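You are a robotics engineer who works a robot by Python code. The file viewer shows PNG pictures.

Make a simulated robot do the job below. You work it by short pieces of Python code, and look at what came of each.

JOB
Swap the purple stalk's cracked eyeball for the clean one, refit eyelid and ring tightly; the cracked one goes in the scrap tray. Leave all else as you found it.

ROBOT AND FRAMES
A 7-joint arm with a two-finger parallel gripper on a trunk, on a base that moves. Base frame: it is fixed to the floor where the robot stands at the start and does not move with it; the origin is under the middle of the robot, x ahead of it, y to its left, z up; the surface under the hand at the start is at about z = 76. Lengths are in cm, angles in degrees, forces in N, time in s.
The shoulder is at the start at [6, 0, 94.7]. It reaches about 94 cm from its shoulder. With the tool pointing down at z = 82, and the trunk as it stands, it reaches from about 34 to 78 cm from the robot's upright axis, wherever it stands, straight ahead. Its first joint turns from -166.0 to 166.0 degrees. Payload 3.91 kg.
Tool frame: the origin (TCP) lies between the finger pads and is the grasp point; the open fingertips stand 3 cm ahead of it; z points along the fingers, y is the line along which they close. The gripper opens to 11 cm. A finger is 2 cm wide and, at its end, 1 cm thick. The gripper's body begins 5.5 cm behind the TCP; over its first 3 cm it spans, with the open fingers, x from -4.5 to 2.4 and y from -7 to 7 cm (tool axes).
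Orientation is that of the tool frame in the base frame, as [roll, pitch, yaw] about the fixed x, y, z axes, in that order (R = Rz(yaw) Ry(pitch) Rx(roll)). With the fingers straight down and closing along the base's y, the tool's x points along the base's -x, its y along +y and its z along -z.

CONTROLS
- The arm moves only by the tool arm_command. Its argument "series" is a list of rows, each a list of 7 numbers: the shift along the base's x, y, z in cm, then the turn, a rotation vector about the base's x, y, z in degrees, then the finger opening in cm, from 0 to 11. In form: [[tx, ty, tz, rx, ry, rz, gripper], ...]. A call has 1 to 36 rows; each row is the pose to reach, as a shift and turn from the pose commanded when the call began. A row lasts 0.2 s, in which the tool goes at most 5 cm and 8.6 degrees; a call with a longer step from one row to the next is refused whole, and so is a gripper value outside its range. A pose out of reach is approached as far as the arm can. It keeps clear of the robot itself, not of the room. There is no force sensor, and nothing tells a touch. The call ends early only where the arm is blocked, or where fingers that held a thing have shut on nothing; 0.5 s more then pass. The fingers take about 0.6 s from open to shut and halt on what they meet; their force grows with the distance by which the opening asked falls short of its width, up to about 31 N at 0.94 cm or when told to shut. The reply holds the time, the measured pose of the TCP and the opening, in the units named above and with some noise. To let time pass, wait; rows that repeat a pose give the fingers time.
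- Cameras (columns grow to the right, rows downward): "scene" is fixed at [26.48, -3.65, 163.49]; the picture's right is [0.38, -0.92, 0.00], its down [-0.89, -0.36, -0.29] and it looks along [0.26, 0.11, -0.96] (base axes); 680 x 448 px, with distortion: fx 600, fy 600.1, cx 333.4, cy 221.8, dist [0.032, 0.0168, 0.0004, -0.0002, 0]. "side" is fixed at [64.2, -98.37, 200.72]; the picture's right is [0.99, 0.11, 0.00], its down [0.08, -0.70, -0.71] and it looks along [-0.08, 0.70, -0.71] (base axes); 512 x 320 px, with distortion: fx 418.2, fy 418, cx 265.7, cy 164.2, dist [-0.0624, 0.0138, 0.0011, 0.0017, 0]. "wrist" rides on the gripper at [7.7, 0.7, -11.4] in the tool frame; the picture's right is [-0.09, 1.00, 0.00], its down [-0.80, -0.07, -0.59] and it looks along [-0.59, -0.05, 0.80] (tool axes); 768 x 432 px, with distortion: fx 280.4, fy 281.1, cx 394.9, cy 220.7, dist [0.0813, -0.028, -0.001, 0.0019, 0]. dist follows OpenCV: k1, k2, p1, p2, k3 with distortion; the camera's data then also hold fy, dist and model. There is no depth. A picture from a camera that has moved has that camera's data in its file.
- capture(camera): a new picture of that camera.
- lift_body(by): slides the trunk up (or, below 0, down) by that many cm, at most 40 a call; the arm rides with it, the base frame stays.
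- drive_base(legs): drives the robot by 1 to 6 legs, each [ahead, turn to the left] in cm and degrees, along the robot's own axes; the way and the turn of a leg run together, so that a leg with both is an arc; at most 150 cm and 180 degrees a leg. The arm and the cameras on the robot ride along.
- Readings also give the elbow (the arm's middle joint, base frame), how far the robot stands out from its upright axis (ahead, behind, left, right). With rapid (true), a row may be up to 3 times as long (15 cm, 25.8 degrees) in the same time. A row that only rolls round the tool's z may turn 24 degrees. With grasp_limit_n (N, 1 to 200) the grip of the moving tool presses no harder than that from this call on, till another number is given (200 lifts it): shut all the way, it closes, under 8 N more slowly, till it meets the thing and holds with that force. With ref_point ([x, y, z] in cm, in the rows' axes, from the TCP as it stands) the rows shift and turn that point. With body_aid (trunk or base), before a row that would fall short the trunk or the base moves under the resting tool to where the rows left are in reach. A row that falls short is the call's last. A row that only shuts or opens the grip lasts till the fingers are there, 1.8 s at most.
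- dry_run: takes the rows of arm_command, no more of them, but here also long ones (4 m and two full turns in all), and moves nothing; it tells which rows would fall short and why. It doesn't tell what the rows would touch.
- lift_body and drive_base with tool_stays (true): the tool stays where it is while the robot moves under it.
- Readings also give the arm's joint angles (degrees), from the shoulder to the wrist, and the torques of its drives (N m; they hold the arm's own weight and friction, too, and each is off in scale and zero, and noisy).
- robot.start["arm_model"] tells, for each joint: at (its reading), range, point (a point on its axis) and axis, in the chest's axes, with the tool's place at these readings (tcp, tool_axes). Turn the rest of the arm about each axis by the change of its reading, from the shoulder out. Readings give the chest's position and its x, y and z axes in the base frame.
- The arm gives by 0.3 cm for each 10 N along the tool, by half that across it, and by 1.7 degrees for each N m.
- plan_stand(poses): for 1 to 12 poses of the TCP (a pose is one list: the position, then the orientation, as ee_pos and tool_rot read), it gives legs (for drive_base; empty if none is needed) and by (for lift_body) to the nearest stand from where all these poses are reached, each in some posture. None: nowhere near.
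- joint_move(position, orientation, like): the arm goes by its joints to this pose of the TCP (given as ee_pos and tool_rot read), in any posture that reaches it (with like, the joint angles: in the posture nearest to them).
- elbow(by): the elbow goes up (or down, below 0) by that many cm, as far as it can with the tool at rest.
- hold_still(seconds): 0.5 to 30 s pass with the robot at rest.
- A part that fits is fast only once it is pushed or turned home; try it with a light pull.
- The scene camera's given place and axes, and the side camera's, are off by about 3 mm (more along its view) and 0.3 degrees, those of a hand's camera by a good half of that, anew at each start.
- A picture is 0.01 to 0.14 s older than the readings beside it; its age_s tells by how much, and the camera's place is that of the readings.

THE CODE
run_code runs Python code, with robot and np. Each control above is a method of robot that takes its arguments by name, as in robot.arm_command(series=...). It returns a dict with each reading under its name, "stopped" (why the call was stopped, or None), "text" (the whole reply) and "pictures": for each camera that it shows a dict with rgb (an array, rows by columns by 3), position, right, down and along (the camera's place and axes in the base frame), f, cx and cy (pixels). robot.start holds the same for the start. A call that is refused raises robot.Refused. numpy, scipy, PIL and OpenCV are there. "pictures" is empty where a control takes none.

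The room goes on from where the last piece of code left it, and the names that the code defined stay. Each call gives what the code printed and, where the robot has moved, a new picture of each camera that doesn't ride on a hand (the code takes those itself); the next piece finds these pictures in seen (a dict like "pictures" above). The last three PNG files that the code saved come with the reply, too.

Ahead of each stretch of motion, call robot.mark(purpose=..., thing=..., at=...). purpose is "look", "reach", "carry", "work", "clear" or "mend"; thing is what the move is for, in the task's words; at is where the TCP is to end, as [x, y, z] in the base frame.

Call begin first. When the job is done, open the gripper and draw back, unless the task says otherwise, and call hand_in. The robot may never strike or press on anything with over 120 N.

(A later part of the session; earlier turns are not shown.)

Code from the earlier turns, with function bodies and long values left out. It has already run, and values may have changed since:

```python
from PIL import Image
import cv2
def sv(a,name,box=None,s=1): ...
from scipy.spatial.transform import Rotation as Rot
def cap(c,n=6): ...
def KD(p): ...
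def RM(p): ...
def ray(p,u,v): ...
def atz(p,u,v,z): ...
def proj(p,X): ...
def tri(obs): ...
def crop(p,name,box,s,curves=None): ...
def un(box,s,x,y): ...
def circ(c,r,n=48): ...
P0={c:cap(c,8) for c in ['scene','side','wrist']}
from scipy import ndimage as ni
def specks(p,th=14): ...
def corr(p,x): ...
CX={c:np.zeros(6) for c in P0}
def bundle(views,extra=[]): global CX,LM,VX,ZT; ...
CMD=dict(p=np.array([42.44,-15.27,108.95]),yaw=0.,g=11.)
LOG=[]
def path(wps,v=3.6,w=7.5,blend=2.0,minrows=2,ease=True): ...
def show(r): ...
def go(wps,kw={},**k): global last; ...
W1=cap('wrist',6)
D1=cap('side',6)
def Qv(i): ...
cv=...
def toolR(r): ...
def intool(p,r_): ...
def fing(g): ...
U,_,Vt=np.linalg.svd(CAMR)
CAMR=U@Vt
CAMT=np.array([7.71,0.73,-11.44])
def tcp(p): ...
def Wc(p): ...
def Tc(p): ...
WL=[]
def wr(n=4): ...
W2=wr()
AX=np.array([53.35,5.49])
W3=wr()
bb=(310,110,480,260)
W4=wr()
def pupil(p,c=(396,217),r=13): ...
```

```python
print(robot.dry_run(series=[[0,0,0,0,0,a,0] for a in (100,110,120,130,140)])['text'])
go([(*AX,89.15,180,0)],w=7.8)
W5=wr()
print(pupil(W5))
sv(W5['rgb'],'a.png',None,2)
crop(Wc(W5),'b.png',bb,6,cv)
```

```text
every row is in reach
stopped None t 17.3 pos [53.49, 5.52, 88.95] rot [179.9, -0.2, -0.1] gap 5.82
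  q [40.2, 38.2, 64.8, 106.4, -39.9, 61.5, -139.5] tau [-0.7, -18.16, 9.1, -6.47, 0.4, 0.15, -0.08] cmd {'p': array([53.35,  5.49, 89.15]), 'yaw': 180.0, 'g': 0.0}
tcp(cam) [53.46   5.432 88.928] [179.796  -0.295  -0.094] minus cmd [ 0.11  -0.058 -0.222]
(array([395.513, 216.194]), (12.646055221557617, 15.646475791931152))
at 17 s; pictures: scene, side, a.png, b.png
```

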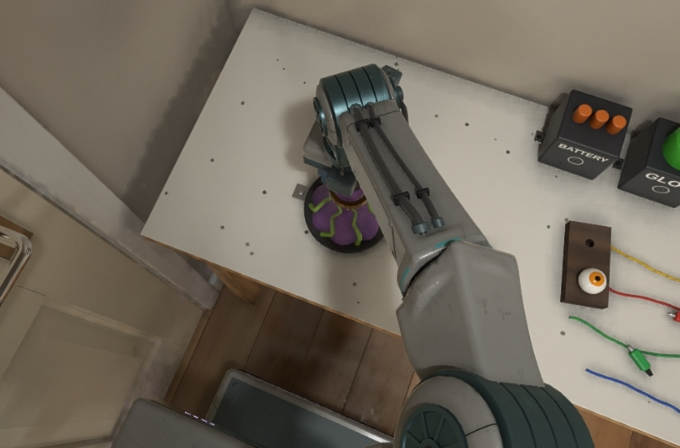

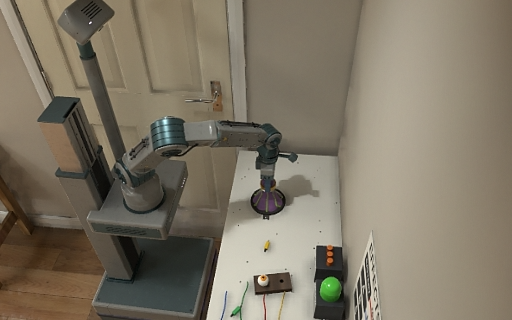

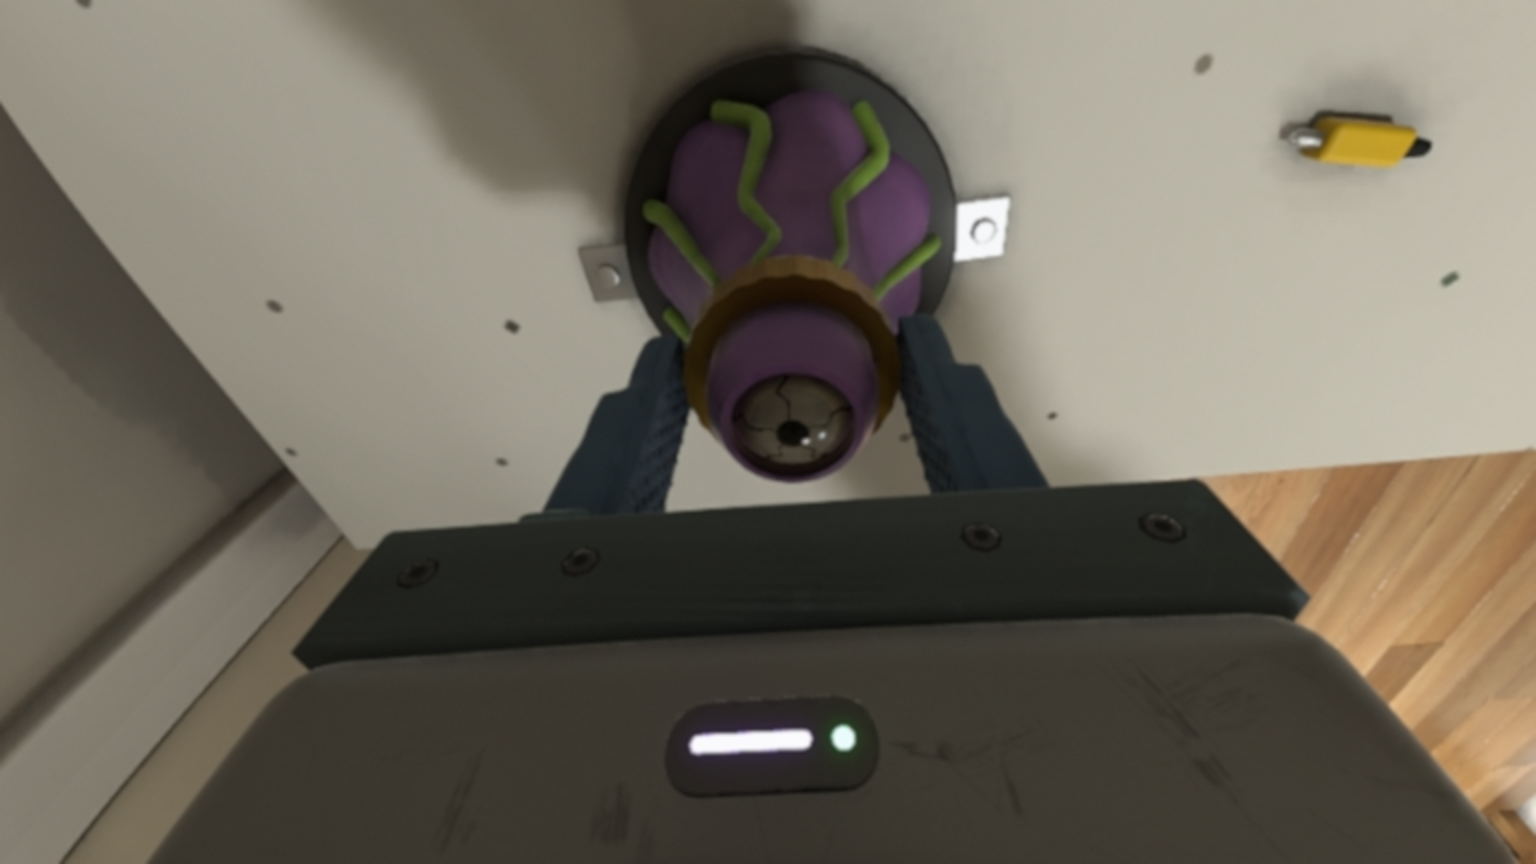

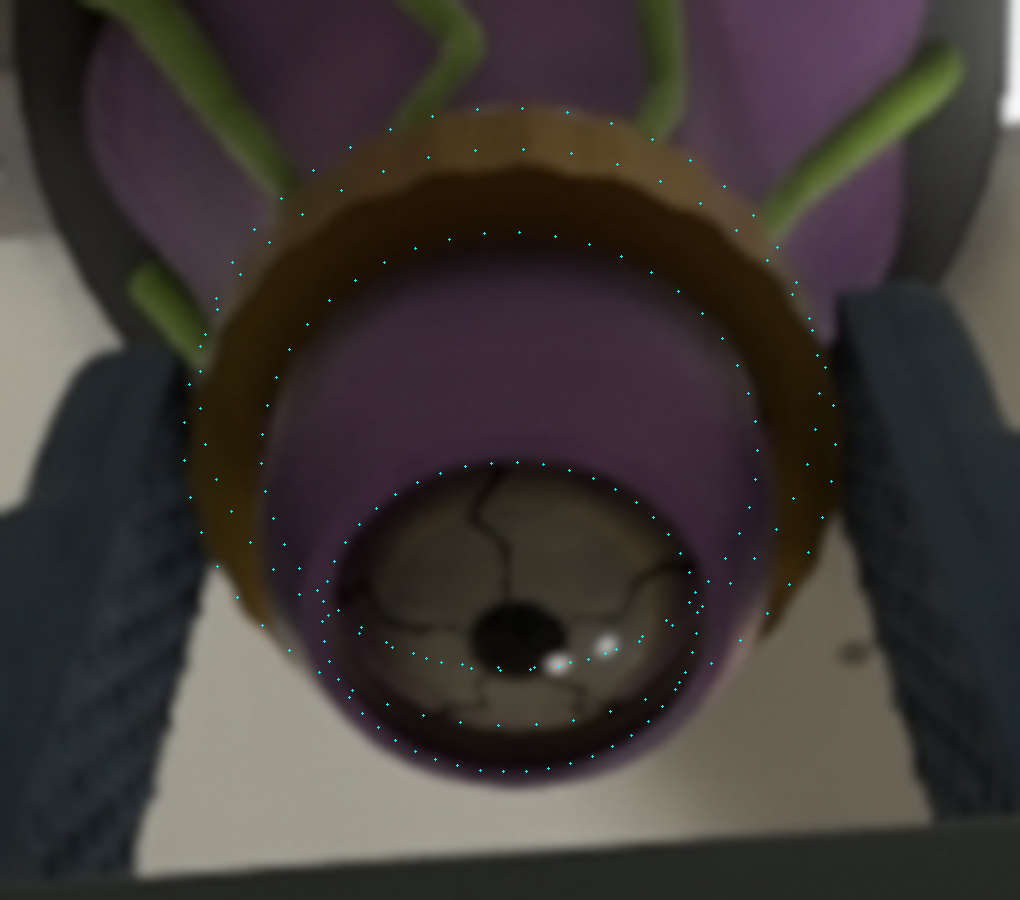

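```python
AM=robot.start['arm_model']
def fk(q):
    P_=np.array(AM['point'],float);A=np.array(AM['axis'],float);t=np.array(AM['tcp'],float);T=np.array(AM['tool_axes'],float)
    for i in range(7):
        R=Rot.from_rotvec(A[i]/np.linalg.norm(A[i])*np.radians(q[i]-AM['at'][i])).as_matrix()
        P_[i+1:]=(P_[i+1:]-P_[i])@R.T+P_[i];A[i+1:]=A[i+1:]@R.T;t=R@(t-P_[i])+P_[i];T=T@R.T
    return P_/100,A,t/100,T
def greg(q):
    P_,A,t,T=fk(q);up=np.array([0,0,9.81]);cols=[]
    for pt,n in [(P_[3],3),(P_[2],2),(P_[5],5),(P_[4],4)]:
        cols.append([A[i]@np.cross(pt-P_[i],up) if i<n else 0 for i in range(7)])
    return np.c_[np.array(cols).T,np.eye(7)]
FREE=[robot.start,LOG[0][1],LOG[1][1]]
def gfit():
    global GM
    A=np.vstack([greg(r['joint angles']) for r in FREE]);b=np.concatenate([r['joint torques'] for r in FREE])
    GM=np.linalg.lstsq(np.r_[A,np.diag([.01,.1,.01,.2]+[1]*7)],np.r_[b,np.zeros(11)],rcond=None)[0];print(GM,'res',(A@GM-b).reshape(-1,7).std(0))
def force(r):
    q=r['joint angles'];P_,A,t,T=fk(q);t=t+np.array([0,0,-.025])
    d=np.array(r['joint torques'])-greg(q)@GM
    J=np.array([np.r_[np.cross(A[i],t-P_[i]),A[i]] for i in range(7)])
    w=1/np.array([.4,.5,.4,.4,.15,.15,.05])
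    x=np.linalg.lstsq(np.r_[J*w[:,None],np.diag([0,0,0,3,3,0])],np.r_[d*w,np.zeros(6)],rcond=None)[0]
    return x  # wrench that the hand exerts
gfit()
for c,r_ in LOG: print(c['p'],c['yaw'],force(r_),fk(r_['joint angles'])[2]*100+r_['chest position'],r_['chest position'])
```

```text
[ 3.332  1.687  2.395  0.089 -0.14   0.133  0.682 -0.147  0.015  0.04  -0.035] res [0.136 0.121 0.028 0.126 0.028 0.04  0.005]
[53.2  5.4 95. ] -140.0 [ 0.168  0.297  0.274 -0.001  0.019  0.015] [53.032  5.367 94.748] [-0.01, 0.01, 94.55]
[53.43  5.5  88.75] -140.0 [-0.146  0.039 -0.206  0.004 -0.033  0.016] [53.446  5.574 88.545] [-0.01, 0.02, 94.55]
[53.43  5.5  88.75] -140.0 [ 2.497 -1.289 -1.191 -0.288  0.121 -0.089] [53.376  5.638 88.605] [-0.03, 0.04, 94.55]
[53.35  5.49 88.87] -50.0 [ 7.037 -4.574  0.929 -0.232  0.442  0.022] [53.038  5.625 88.61 ] [-0.04, 0.06, 94.57]
[53.35  5.49 89.12] 60.0 [6.829 3.035 5.739 0.016 0.07  0.006] [53.114  5.294 88.699] [-0.04, -0.0, 94.56]
[53.35  5.49 89.15] 180.0 [-2.535  1.598  5.429  0.002 -0.134  0.053] [53.405  5.475 88.997] [0.03, -0.04, 94.66]
at 17 s; pictures: none, as the robot has not moved
```

```python
def raw(wps,**kw):
    global last
    W=np.array(wps,float)
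    rows=[[*(w[:3]-CMD['p']).round(4).tolist(),0,0,round(float(w[3]-CMD['yaw']),3),float(w[4])] for w in W]
    r=robot.arm_command(series=rows,**kw);last=r;e=W[-1]
    CMD.update(p=e[:3].copy(),yaw=float(e[3]),g=float(e[4]))
    LOG.append((dict(CMD),{a:b for a,b in r.items() if a!='pictures'}));show(r)
    if r['stopped']: print(r['text'])
    return r
def regrip(z,yaw,g=7.3):
    y0=CMD['yaw'];n=int(np.ceil(abs(yaw-y0)/22+1));wt=np.ones(n);wt[0]=wt[-1]=.5
    ys=y0+(yaw-y0)*np.cumsum(wt)/wt.sum()
    raw([(*AX,z,y0,0),(*AX,z,y0,g)]+[(*AX,z,y,g) for y in ys])
    if last['stopped']: return
    raw([(*AX,z,yaw,0)])
robot.mark(purpose='work',thing='ring',at=[53.35,5.49,89.3])
regrip(88.85,-140)
W6=wr();print(pupil(W6),force(last))
if not last['stopped'] and 5.6<last['finger_gap']<6.1:
    go([(*AX,89.2,-20,0)],w=7.8)
    W7=wr();print(pupil(W7),force(last))
    crop(Wc(W7),'b.png',bb,6)
crop(Wc(W6),'a.png',bb,6)
```

```text
stopped None t 21.6 pos [53.36, 5.49, 88.97] rot [-179.7, 0.1, 39.9] gap 7.33
  q [-11.1, 22.6, -5.8, 106.1, 3.1, 51.6, 143.9] tau [-0.65, -17.76, 0.13, -7.31, 0.08, 0.06, -0.02] cmd {'p': array([53.35,  5.49, 88.85]), 'yaw': -140.0, 'g': 7.3}
stopped None t 22.6 pos [53.37, 5.55, 88.84] rot [-179.9, 0.2, 39.8] gap 5.76
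  q [-11.4, 22.6, -5.9, 106.2, 2.9, 51.5, 144.4] tau [0.36, -17.33, -1.04, -7.93, -0.55, -0.24, 0.1] cmd {'p': array([53.35,  5.49, 88.85]), 'yaw': -140.0, 'g': 0.0}
tcp(cam) [53.25   5.547 88.974] [-179.9      0.165   39.912] minus cmd [-0.1    0.057  0.124]
(array([395.687, 214.173]), (12.317060470581055, 15.587387084960938)) [ 2.3   -1.463 -0.642 -0.369  0.149 -0.126]
stopped None t 26.4 pos [53.18, 5.55, 88.86] rot [-179.9, -0.4, 159.8] gap 5.76
  q [8.9, 23.4, 19.3, 106.4, -9.4, 52.1, 35.0] tau [1.37, -18.68, 1.45, -10.11, -0.49, -0.41, -0.08] cmd {'p': array([53.35,  5.49, 89.2 ]), 'yaw': -20.0, 'g': 0.0}
tcp(cam) [53.306  5.541 88.925] [-179.924   -0.42   159.747] minus cmd [-0.044  0.051 -0.275]
(array([395.344, 213.42 ]), (13.164690017700195, 16.006549835205078)) [ 4.685 -2.094  3.335  0.042  0.387  0.046]
at 26 s; pictures: scene, side, b.png, a.png
```

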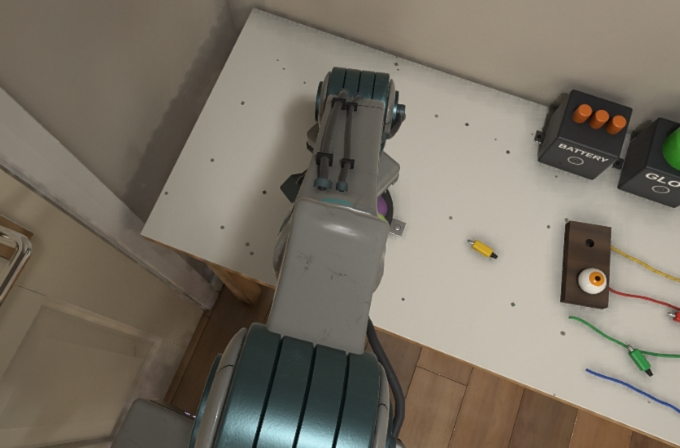

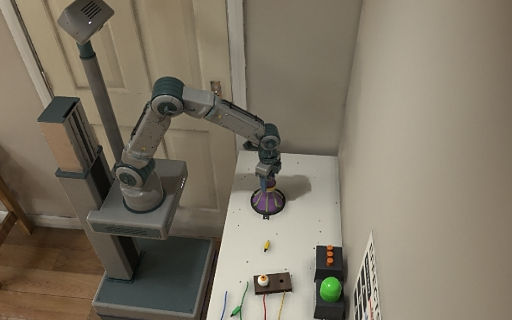

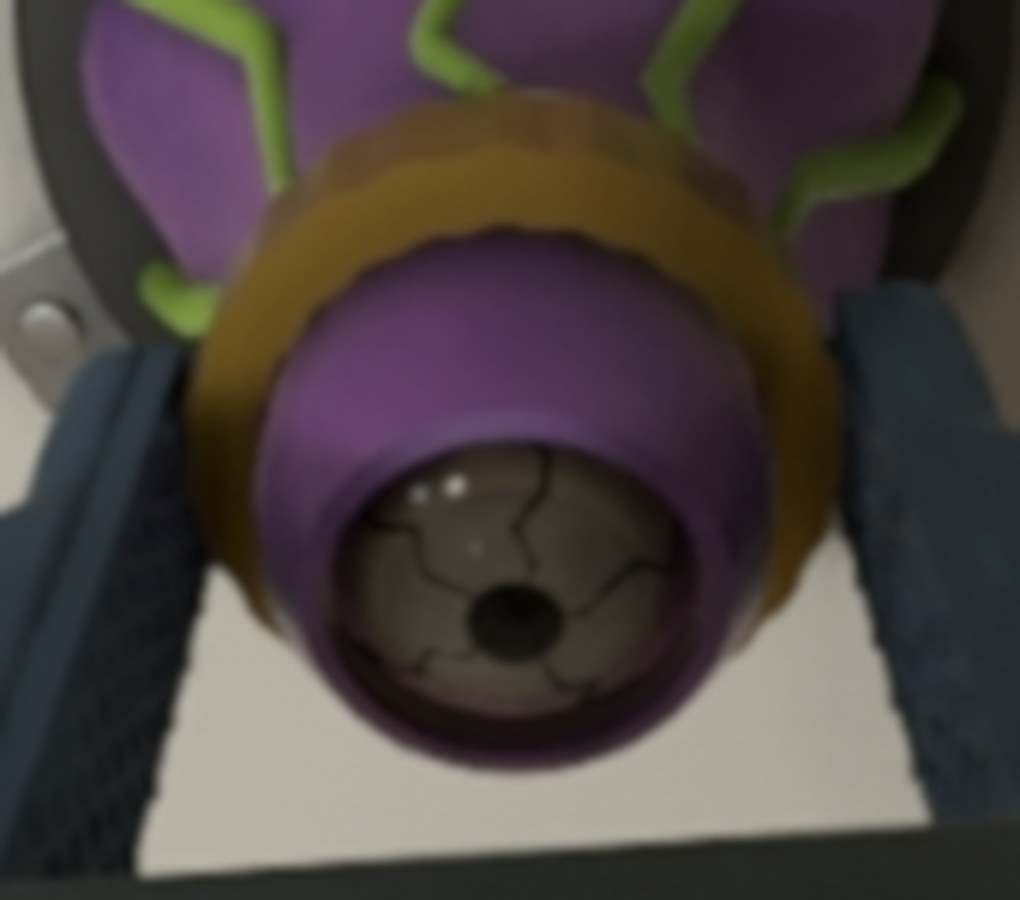

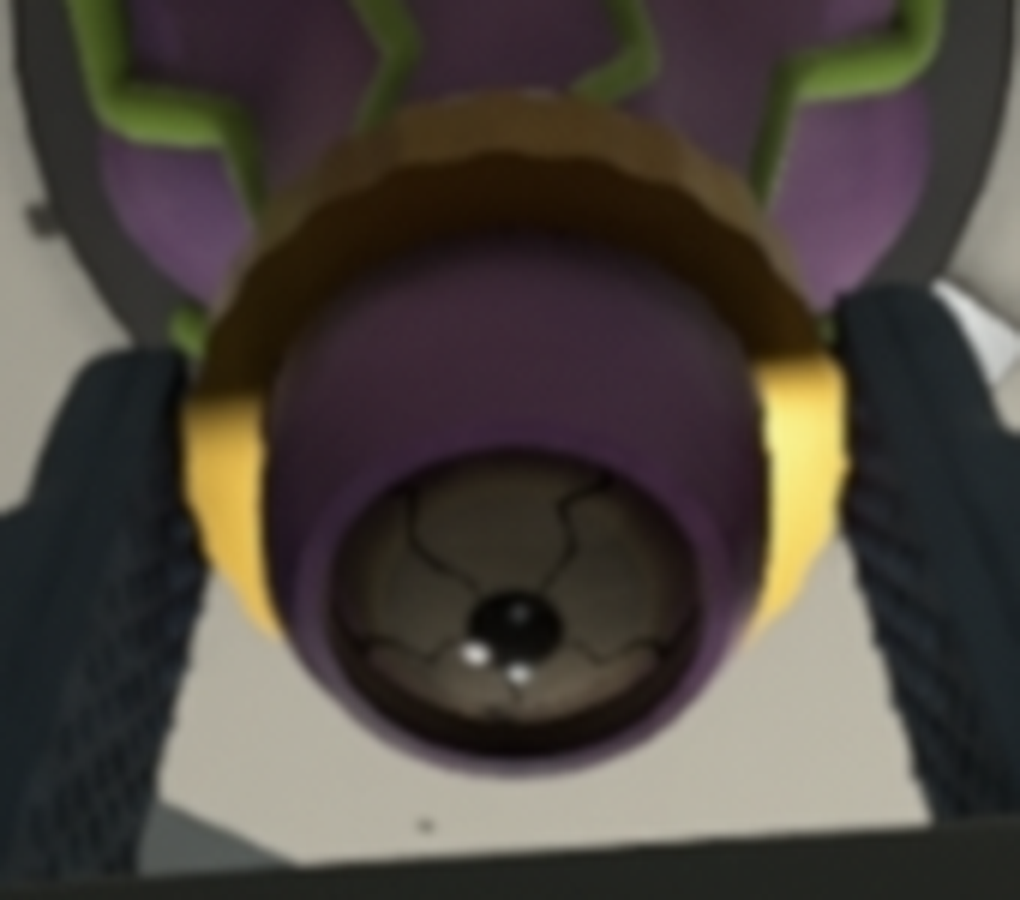

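```python
go([(*AX,89.33,85,0)],w=7.8)
W8=wr();print(pupil(W8,(396,212)),force(last))
crop(Wc(W8),'a.png',bb,6)
```

```text
stopped None t 29.7 pos [53.24, 5.51, 89.03] rot [179.9, -0.2, -95.1] gap 5.76
  q [26.4, 27.8, 42.5, 106.5, -23.0, 54.7, -58.3] tau [0.19, -18.91, 5.26, -10.67, -0.27, -0.27, -0.08] cmd {'p': array([53.35,  5.49, 89.33]), 'yaw': 85.0, 'g': 0.0}
tcp(cam) [53.279  5.505 89.14 ] [179.934  -0.292 -95.21 ] minus cmd [-0.071  0.015 -0.19 ]
(array([395.678, 212.157]), (14.543684959411621, 16.830928802490234)) [ 3.995  0.184  7.095 -0.068  0.41   0.048]
at 30 s; pictures: scene, side, a.png
```

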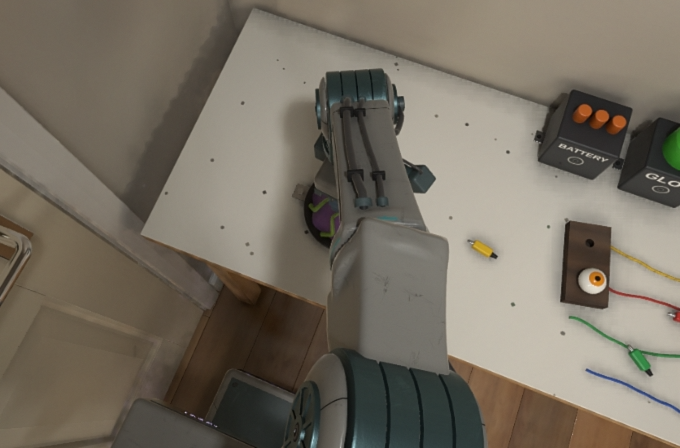

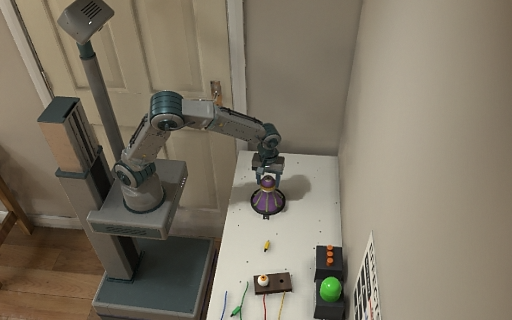

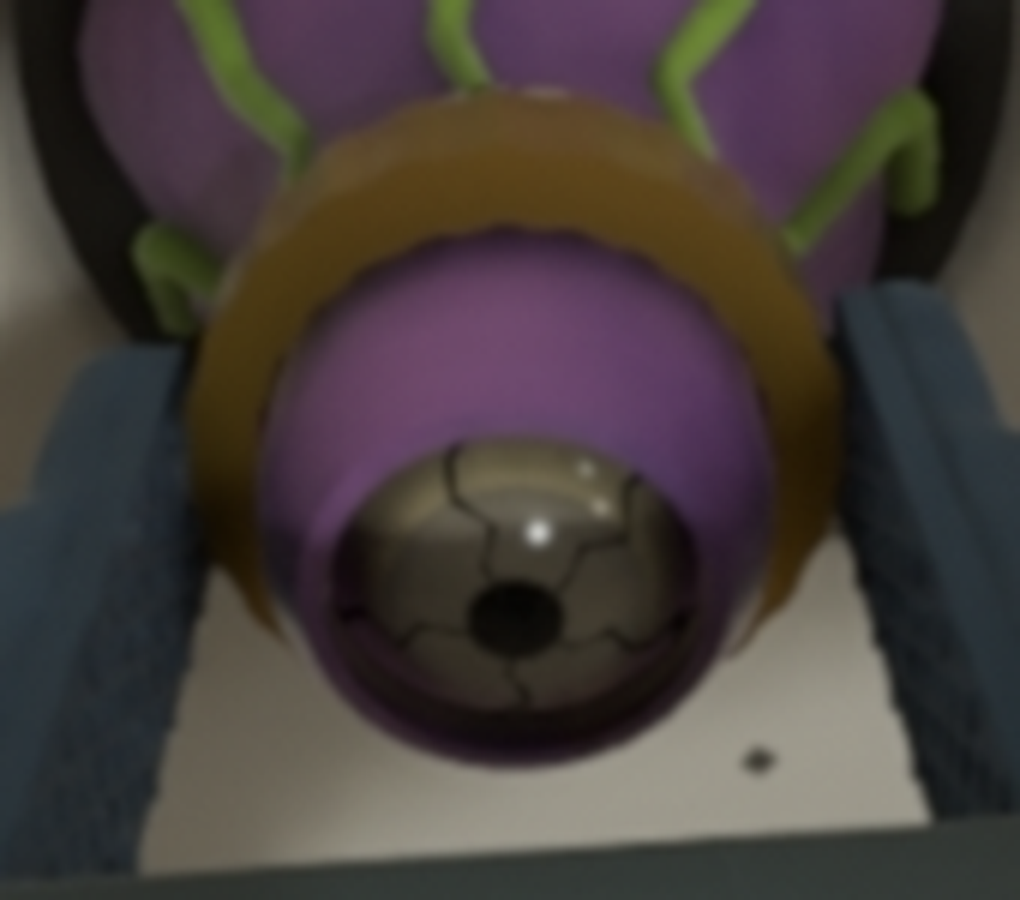

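```python
AX=np.array([53.31,5.49])
go([(*AX,89.4,190,0)],w=7.8)
W9=wr();print(pupil(W9,(396,211)),force(last))
crop(Wc(W9),'a.png',bb,6)
S9=cap('scene');crop(S9,'b.png',(300,155,400,260),10)
```

```text
stopped None t 33.1 pos [53.29, 5.41, 88.94] rot [-179.9, -0.2, 10.1] gap 5.76
  q [41.4, 39.3, 66.7, 106.6, -41.0, 62.4, -148.7] tau [0.77, -19.68, 9.35, -8.9, -0.27, 0.6, -0.08] cmd {'p': array([53.31,  5.49, 89.4 ]), 'yaw': 190.0, 'g': 0.0}
tcp(cam) [53.31   5.436 89.08 ] [-179.918   -0.006   10.153] minus cmd [ 0.    -0.054 -0.32 ]
(array([395.756, 212.276]), (12.576920509338379, 17.6890926361084)) [-0.53  -1.584 11.408 -0.08   0.111  0.054]
at 33 s; pictures: scene, side, a.png, b.png
```

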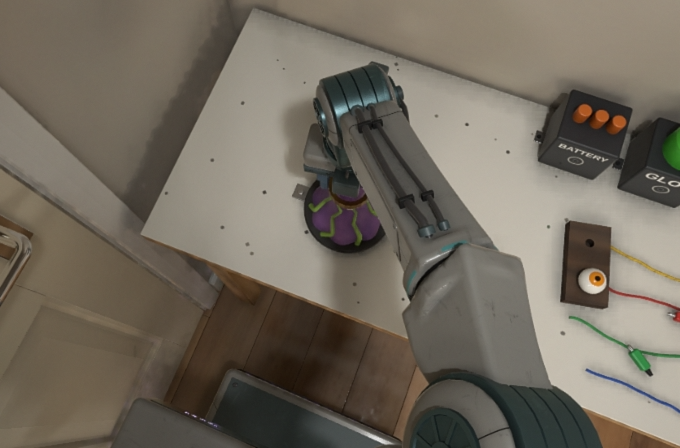

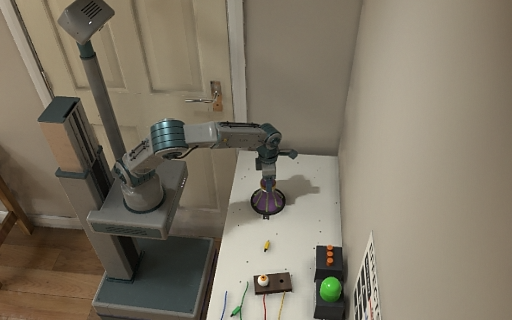

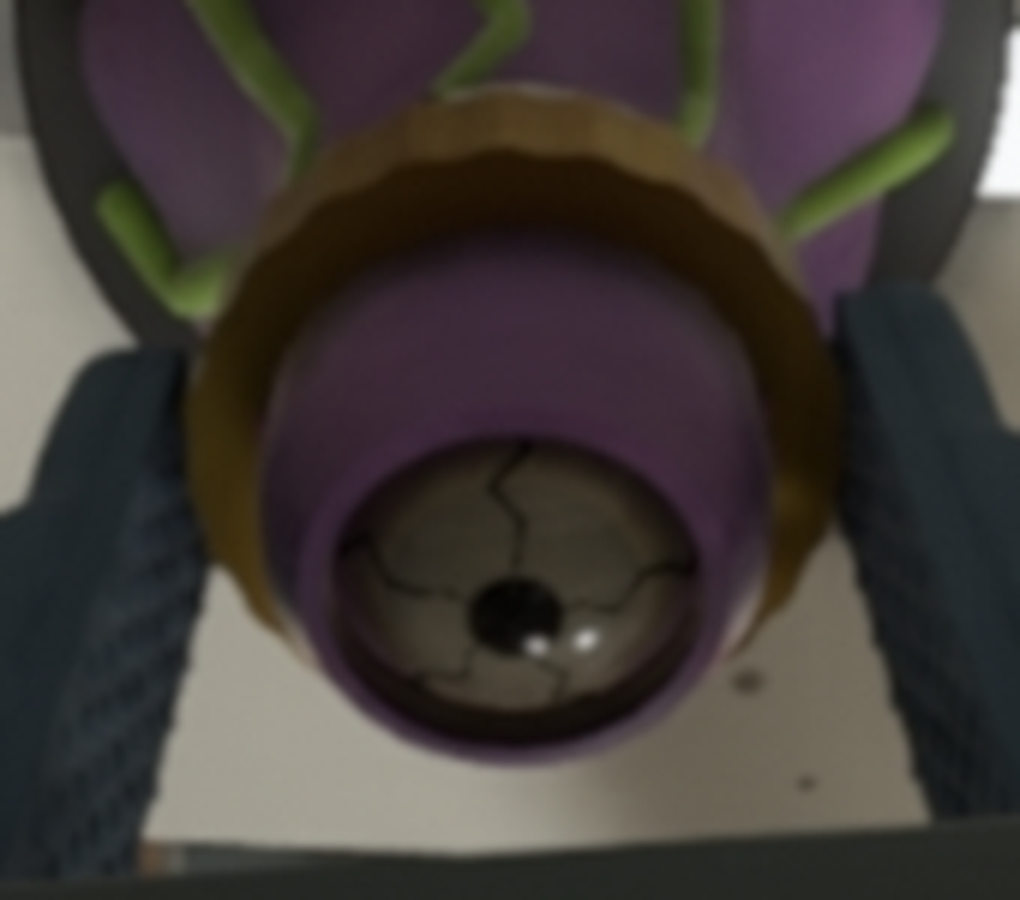

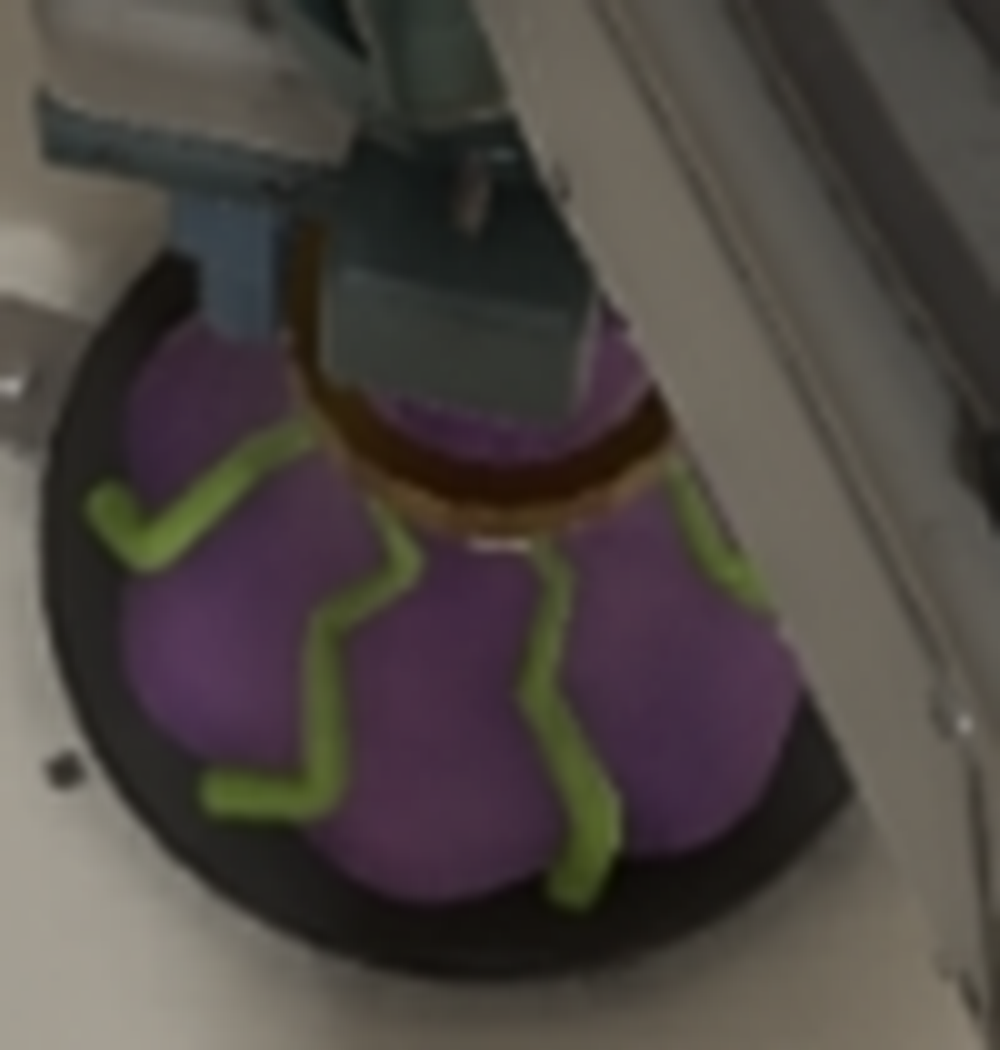

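```python
robot.mark(purpose='work',thing='ring',at=[53.31,5.49,89.5])
regrip(89.0,-140)
W10=wr();print(pupil(W10,(396,211)),force(last))
if not last['stopped'] and 5.6<last['finger_gap']<6.1:
    go([(*AX,89.42,-30,0)],w=7.8)
    W11=wr();print(pupil(W11,(396,210)),force(last))
    crop(Wc(W11),'b.png',bb,6)
crop(Wc(W10),'a.png',bb,6)
```

```text
stopped None t 37.4 pos [53.31, 5.55, 88.93] rot [180.0, 0.2, 40.0] gap 7.29
  q [-11.4, 22.5, -5.8, 106.5, 2.6, 51.3, 144.5] tau [0.09, -17.75, 0.81, -7.03, -0.03, 0.04, -0.05] cmd {'p': array([53.31,  5.49, 89.  ]), 'yaw': -140.0, 'g': 7.3}
stopped None t 38.4 pos [53.29, 5.57, 88.93] rot [180.0, 0.2, 40.1] gap 5.85
  q [-11.3, 22.5, -5.8, 106.5, 2.7, 51.3, 144.4] tau [0.62, -17.25, -0.81, -7.55, -0.36, -0.22, -0.03] cmd {'p': array([53.31,  5.49, 89.  ]), 'yaw': -140.0, 'g': 0.0}
tcp(cam) [53.347  5.515 89.102] [179.854   0.252  40.034] minus cmd [0.037 0.025 0.102]
(array([395.647, 212.66 ]), (12.300827026367188, 15.630845069885254)) [ 1.807 -1.745 -1.086 -0.06   0.095 -0.005]
stopped None t 42.0 pos [53.29, 5.55, 88.98] rot [179.9, -0.2, 150.1] gap 5.85
  q [7.1, 23.0, 17.0, 106.5, -8.1, 51.7, 43.7] tau [0.87, -22.41, 1.67, -12.4, -0.39, -0.4, -0.01] cmd {'p': array([53.31,  5.49, 89.42]), 'yaw': -30.0, 'g': 0.0}
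tcp(cam) [53.328  5.475 88.991] [179.855  -0.124 150.039] minus cmd [ 0.018 -0.015 -0.429]
(array([395.411, 212.128]), (13.097722053527832, 16.01047706604004)) [ 4.437 -1.36  11.312 -0.064  0.371 -0.022]
at 42 s; pictures: scene, side, b.png, a.png
```

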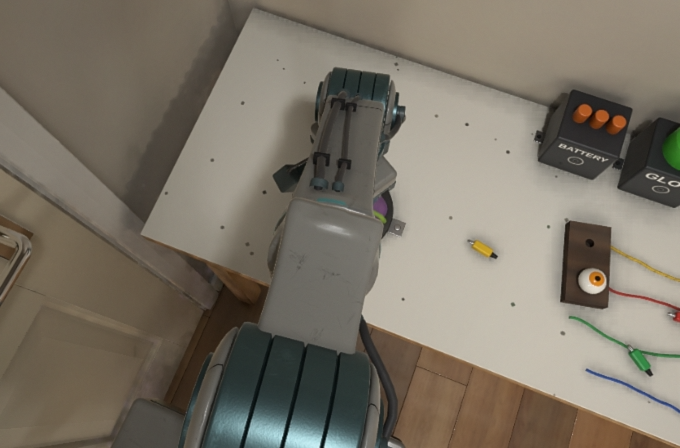

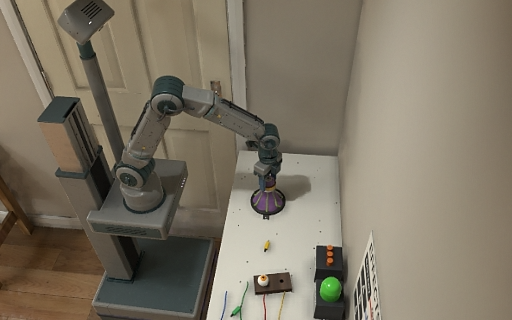

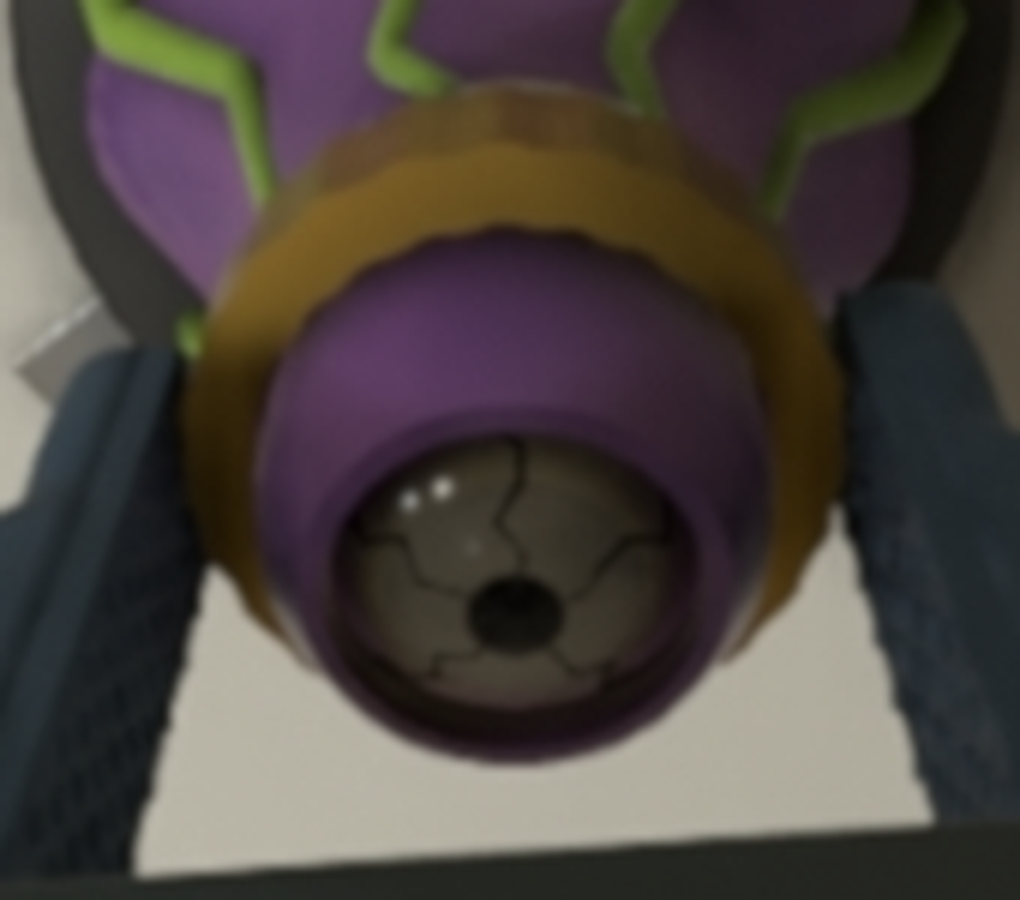

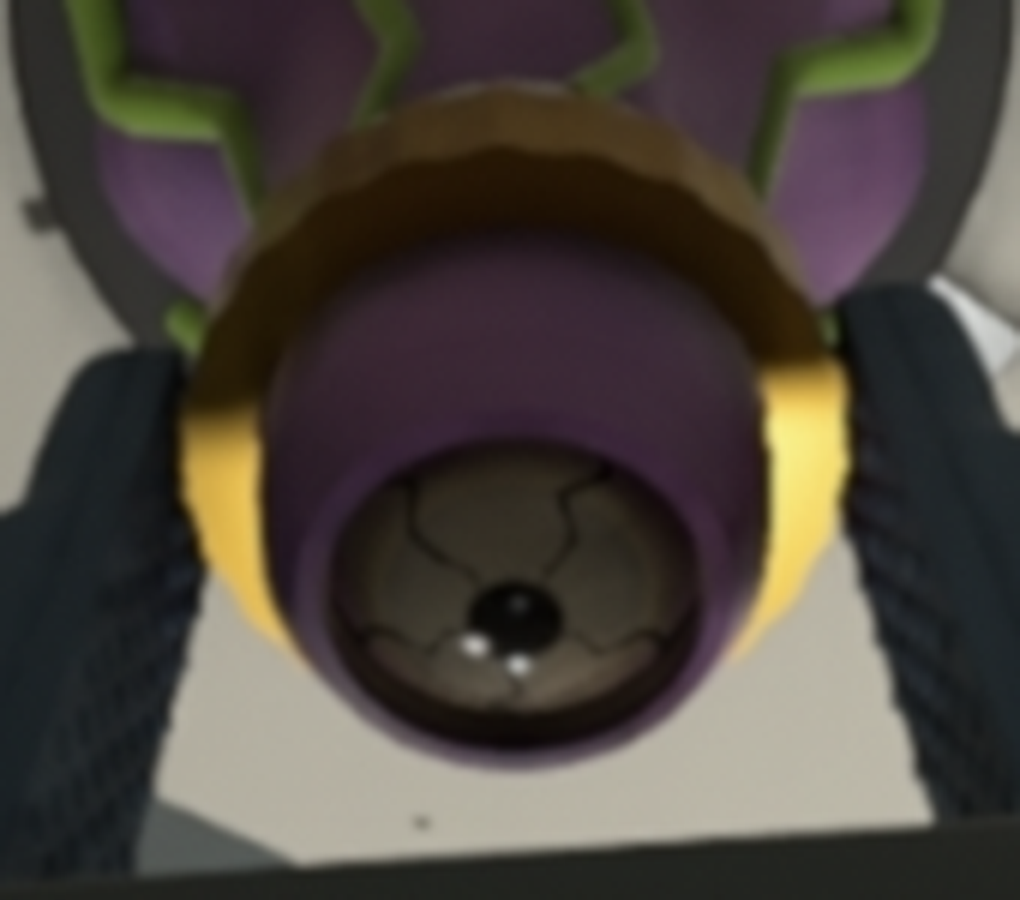

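```python
go([(*AX,89.42,120,0)],w=7.8)
W12=wr();print(pupil(W12,(396,210)),force(last))
crop(Wc(W12),'a.png',bb,6)
```

```text
stopped None t 46.6 pos [53.22, 5.55, 89.38] rot [-179.9, -0.4, -59.9] gap 5.85
  q [31.1, 29.6, 49.4, 106.2, -27.0, 56.4, -90.1] tau [-0.25, -16.36, 5.05, -6.9, -0.06, 0.15, 0.0] cmd {'p': array([53.31,  5.49, 89.42]), 'yaw': 120.0, 'g': 0.0}
tcp(cam) [53.279  5.603 89.521] [179.974  -0.291 -59.898] minus cmd [-0.031  0.113  0.101]
(array([396.122, 206.176]), (13.00761890411377, 15.758713722229004)) [ 0.108  0.508 -0.02  -0.169  0.065 -0.029]
at 47 s; pictures: scene, side, a.png
```

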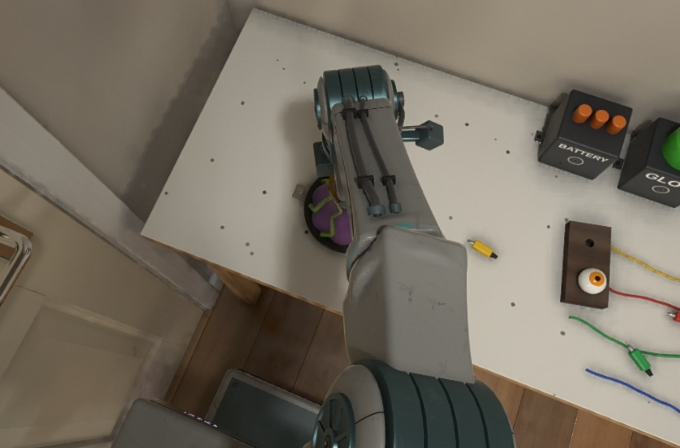

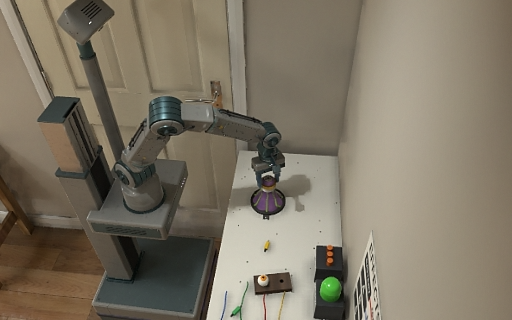

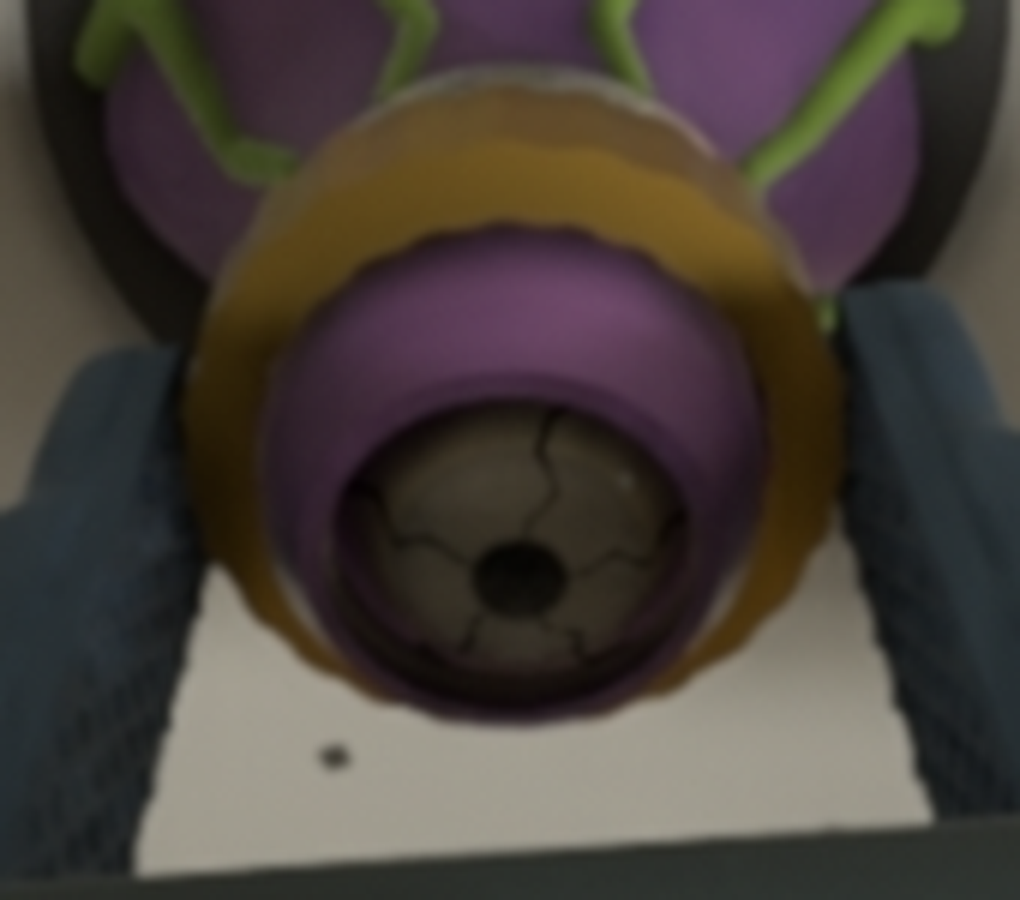

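```python
RINGP=np.array([55.5,21.5])
robot.mark(purpose='carry',thing='ring',at=[*RINGP,79.2])
go([(53.31,5.47,94.2,120,0)],v=1.3)
W13=wr();print(force(last))
crop(Wc(W13),'a.png',(310,90,480,240),6)
D13=cap('side');crop(D13,'b.png',(243,158,293,213),18)
```

```text
stopped stopped in row 5: the held thing left the tool; the commanded pose is now the measured one t 48.1 pos [53.34, 5.63, 94.0] rot [-179.9, 0.0, -60.0] gap 0.0
  q [33.8, 26.8, 52.8, 102.8, -23.9, 62.3, -92.5] tau [-0.05, -14.54, 4.83, -7.45, 0.04, 0.12, -0.01] cmd {'p': array([53.31,  5.47, 94.2 ]), 'yaw': 120.0, 'g': 0.0}
time: 48.1
ee_pos: [53.34, 5.63, 94.0]
tool_rot: [-179.9, 0.0, -60.0]
finger_gap: 0.0
joint angles: [33.8, 26.8, 52.8, 102.8, -23.9, 62.3, -92.5]
joint torques: [-0.05, -14.54, 4.83, -7.45, 0.04, 0.12, -0.01]
elbow: [23.76, -8.36, 127.5]
joints allow a turn about the tool's z of: [290.0, -110.0]
trunk travel left (down, up): [-39.1, 21.9]
robot x, y, heading: [0.11, 0.16, 0.0]
stands out: [59.3, 25.0, 25.8, 25.8]
chest position: [0.04, -0.08, 94.61]
chest axes: [[1.0, 0.0, 0.0001], [0.0, 1.0, -0.0003], [-0.0001, 0.0003, 1.0]]
stopped in row 5: the held thing left the tool; the commanded pose is now the measured one
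tcp(cam) [53.386  5.51  93.926] [-179.938   -0.034  -59.959] minus cmd [ 0.076  0.04  -0.274]
[ 0.942  0.374 -0.933 -0.023  0.247 -0.02 ]
at 48 s; pictures: scene, side, a.png, b.png
```

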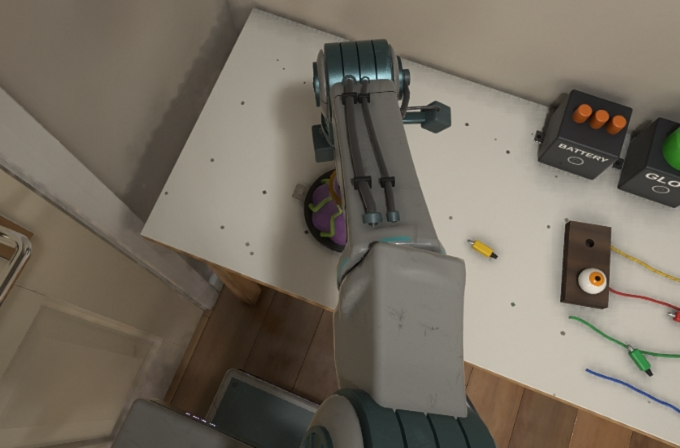

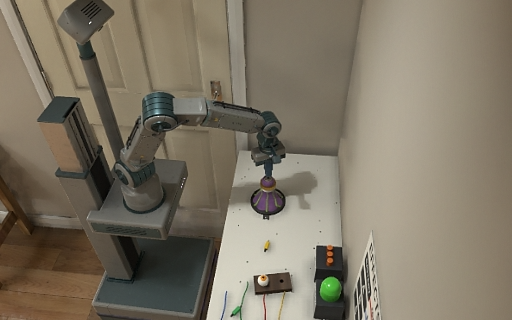

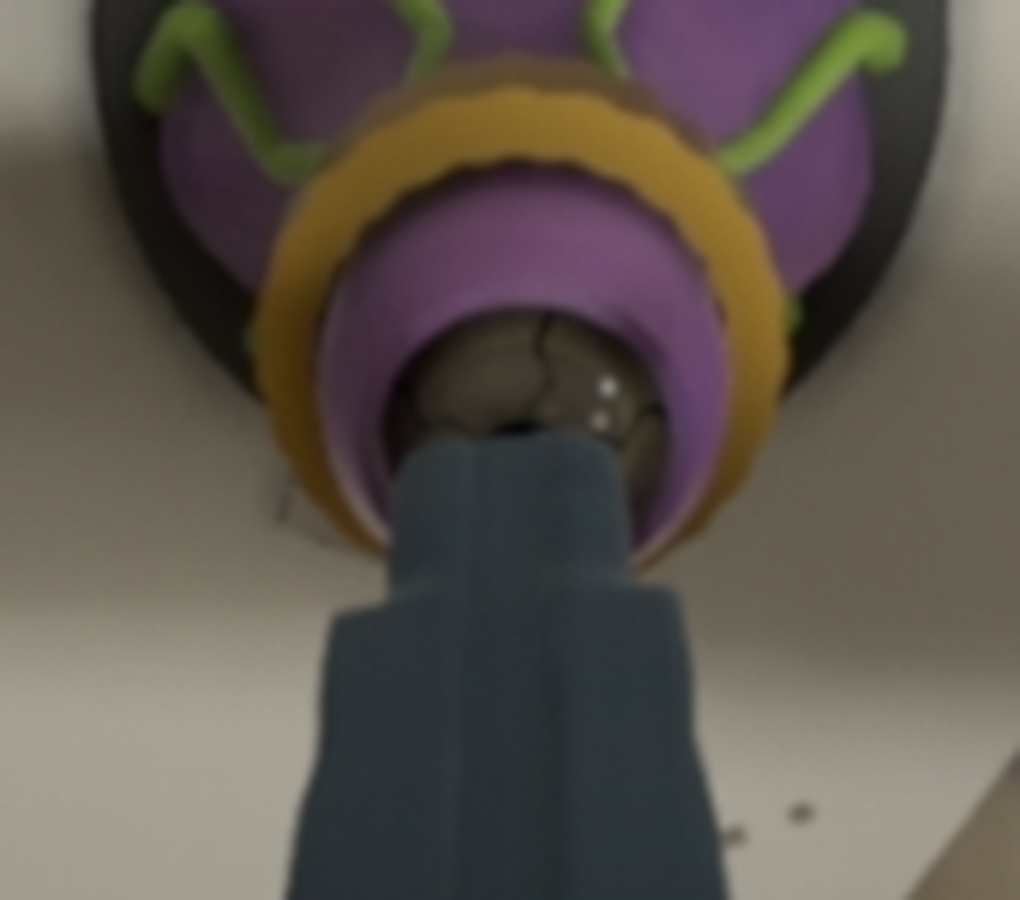

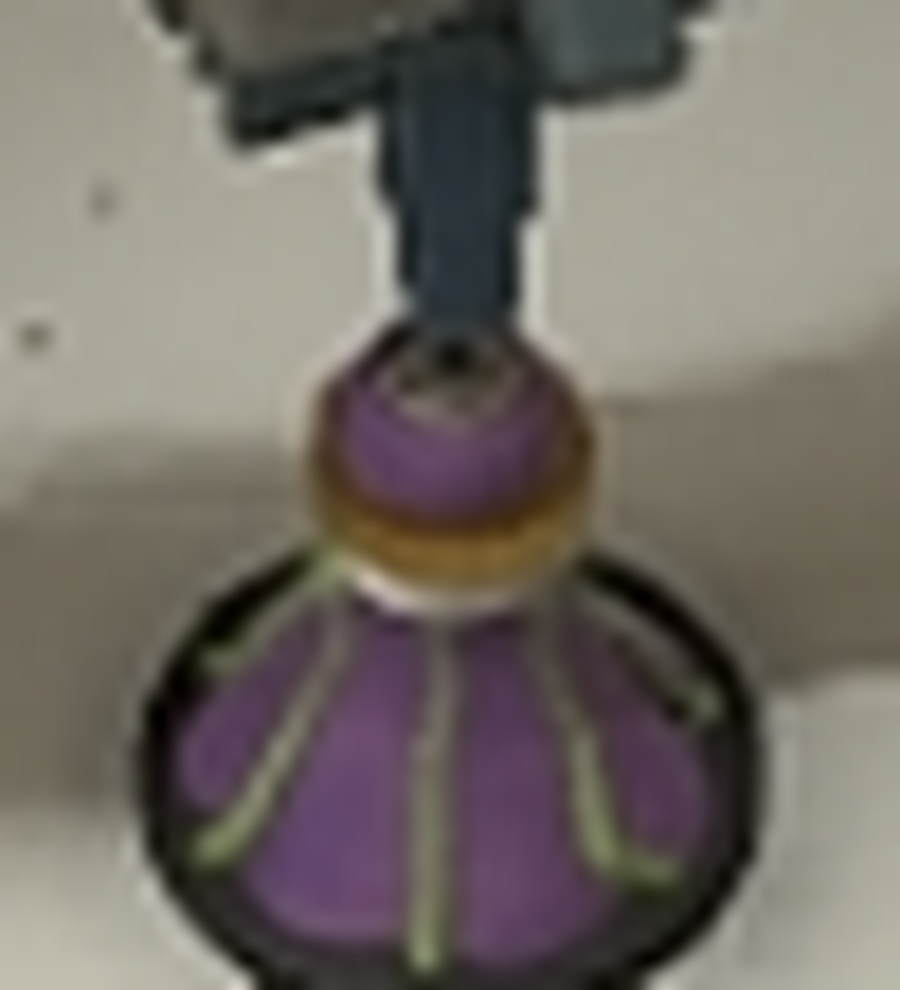

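```python
CMD.update(p=np.array([53.36,5.55,93.92]),yaw=120.03,g=0.)
W13=cap('wrist',10);D13=cap('side',12);S13=cap('scene',8)
bx=(255,172,281,196)
a=np.hstack([crop(P0['side'],None,bx,24),crop(D13,None,bx,24)]);Image.fromarray(a).save('a.png')
for p in (P0['side'],D1,D13):
    print(p['rgb'][184:195,266:270].mean(1).round().astype(int).T)
A0=np.array([53.34,5.485])
cv2_=[circ([*A0,87.0],2.95),circ([*A0,85.65],2.95),circ([*A0,89.23],1.5),circ([*A0,87.0],2.27)]
crop(Wc(W13),'b.png',(340,90,450,200),9,cv2_)
crop(Wc(W1),'c.png',(340,80,450,190),9,cv2_)
```

```text
[[ 98  86  78  74  81  89  82 148  96  64  72]
 [ 66  58  52  49  56  65  62 135  85  54  59]
 [ 98  84  68  44  28  26  28 116  79  55  63]]
[[ 99  88  80  71  92 128 120 151  99  71  77]
 [ 67  59  54  46  65  99  96 136  88  60  64]
 [ 98  86  70  39  30  50  51 110  80  61  69]]
[[ 91  82  74  79 116 116 119 137  88  70  78]
 [ 63  57  49  53  88  92 102 126  78  58  64]
 [ 91  76  48  26  43  46  72 113  76  61  70]]
at 48 s; pictures: a.png, b.png, c.png
```

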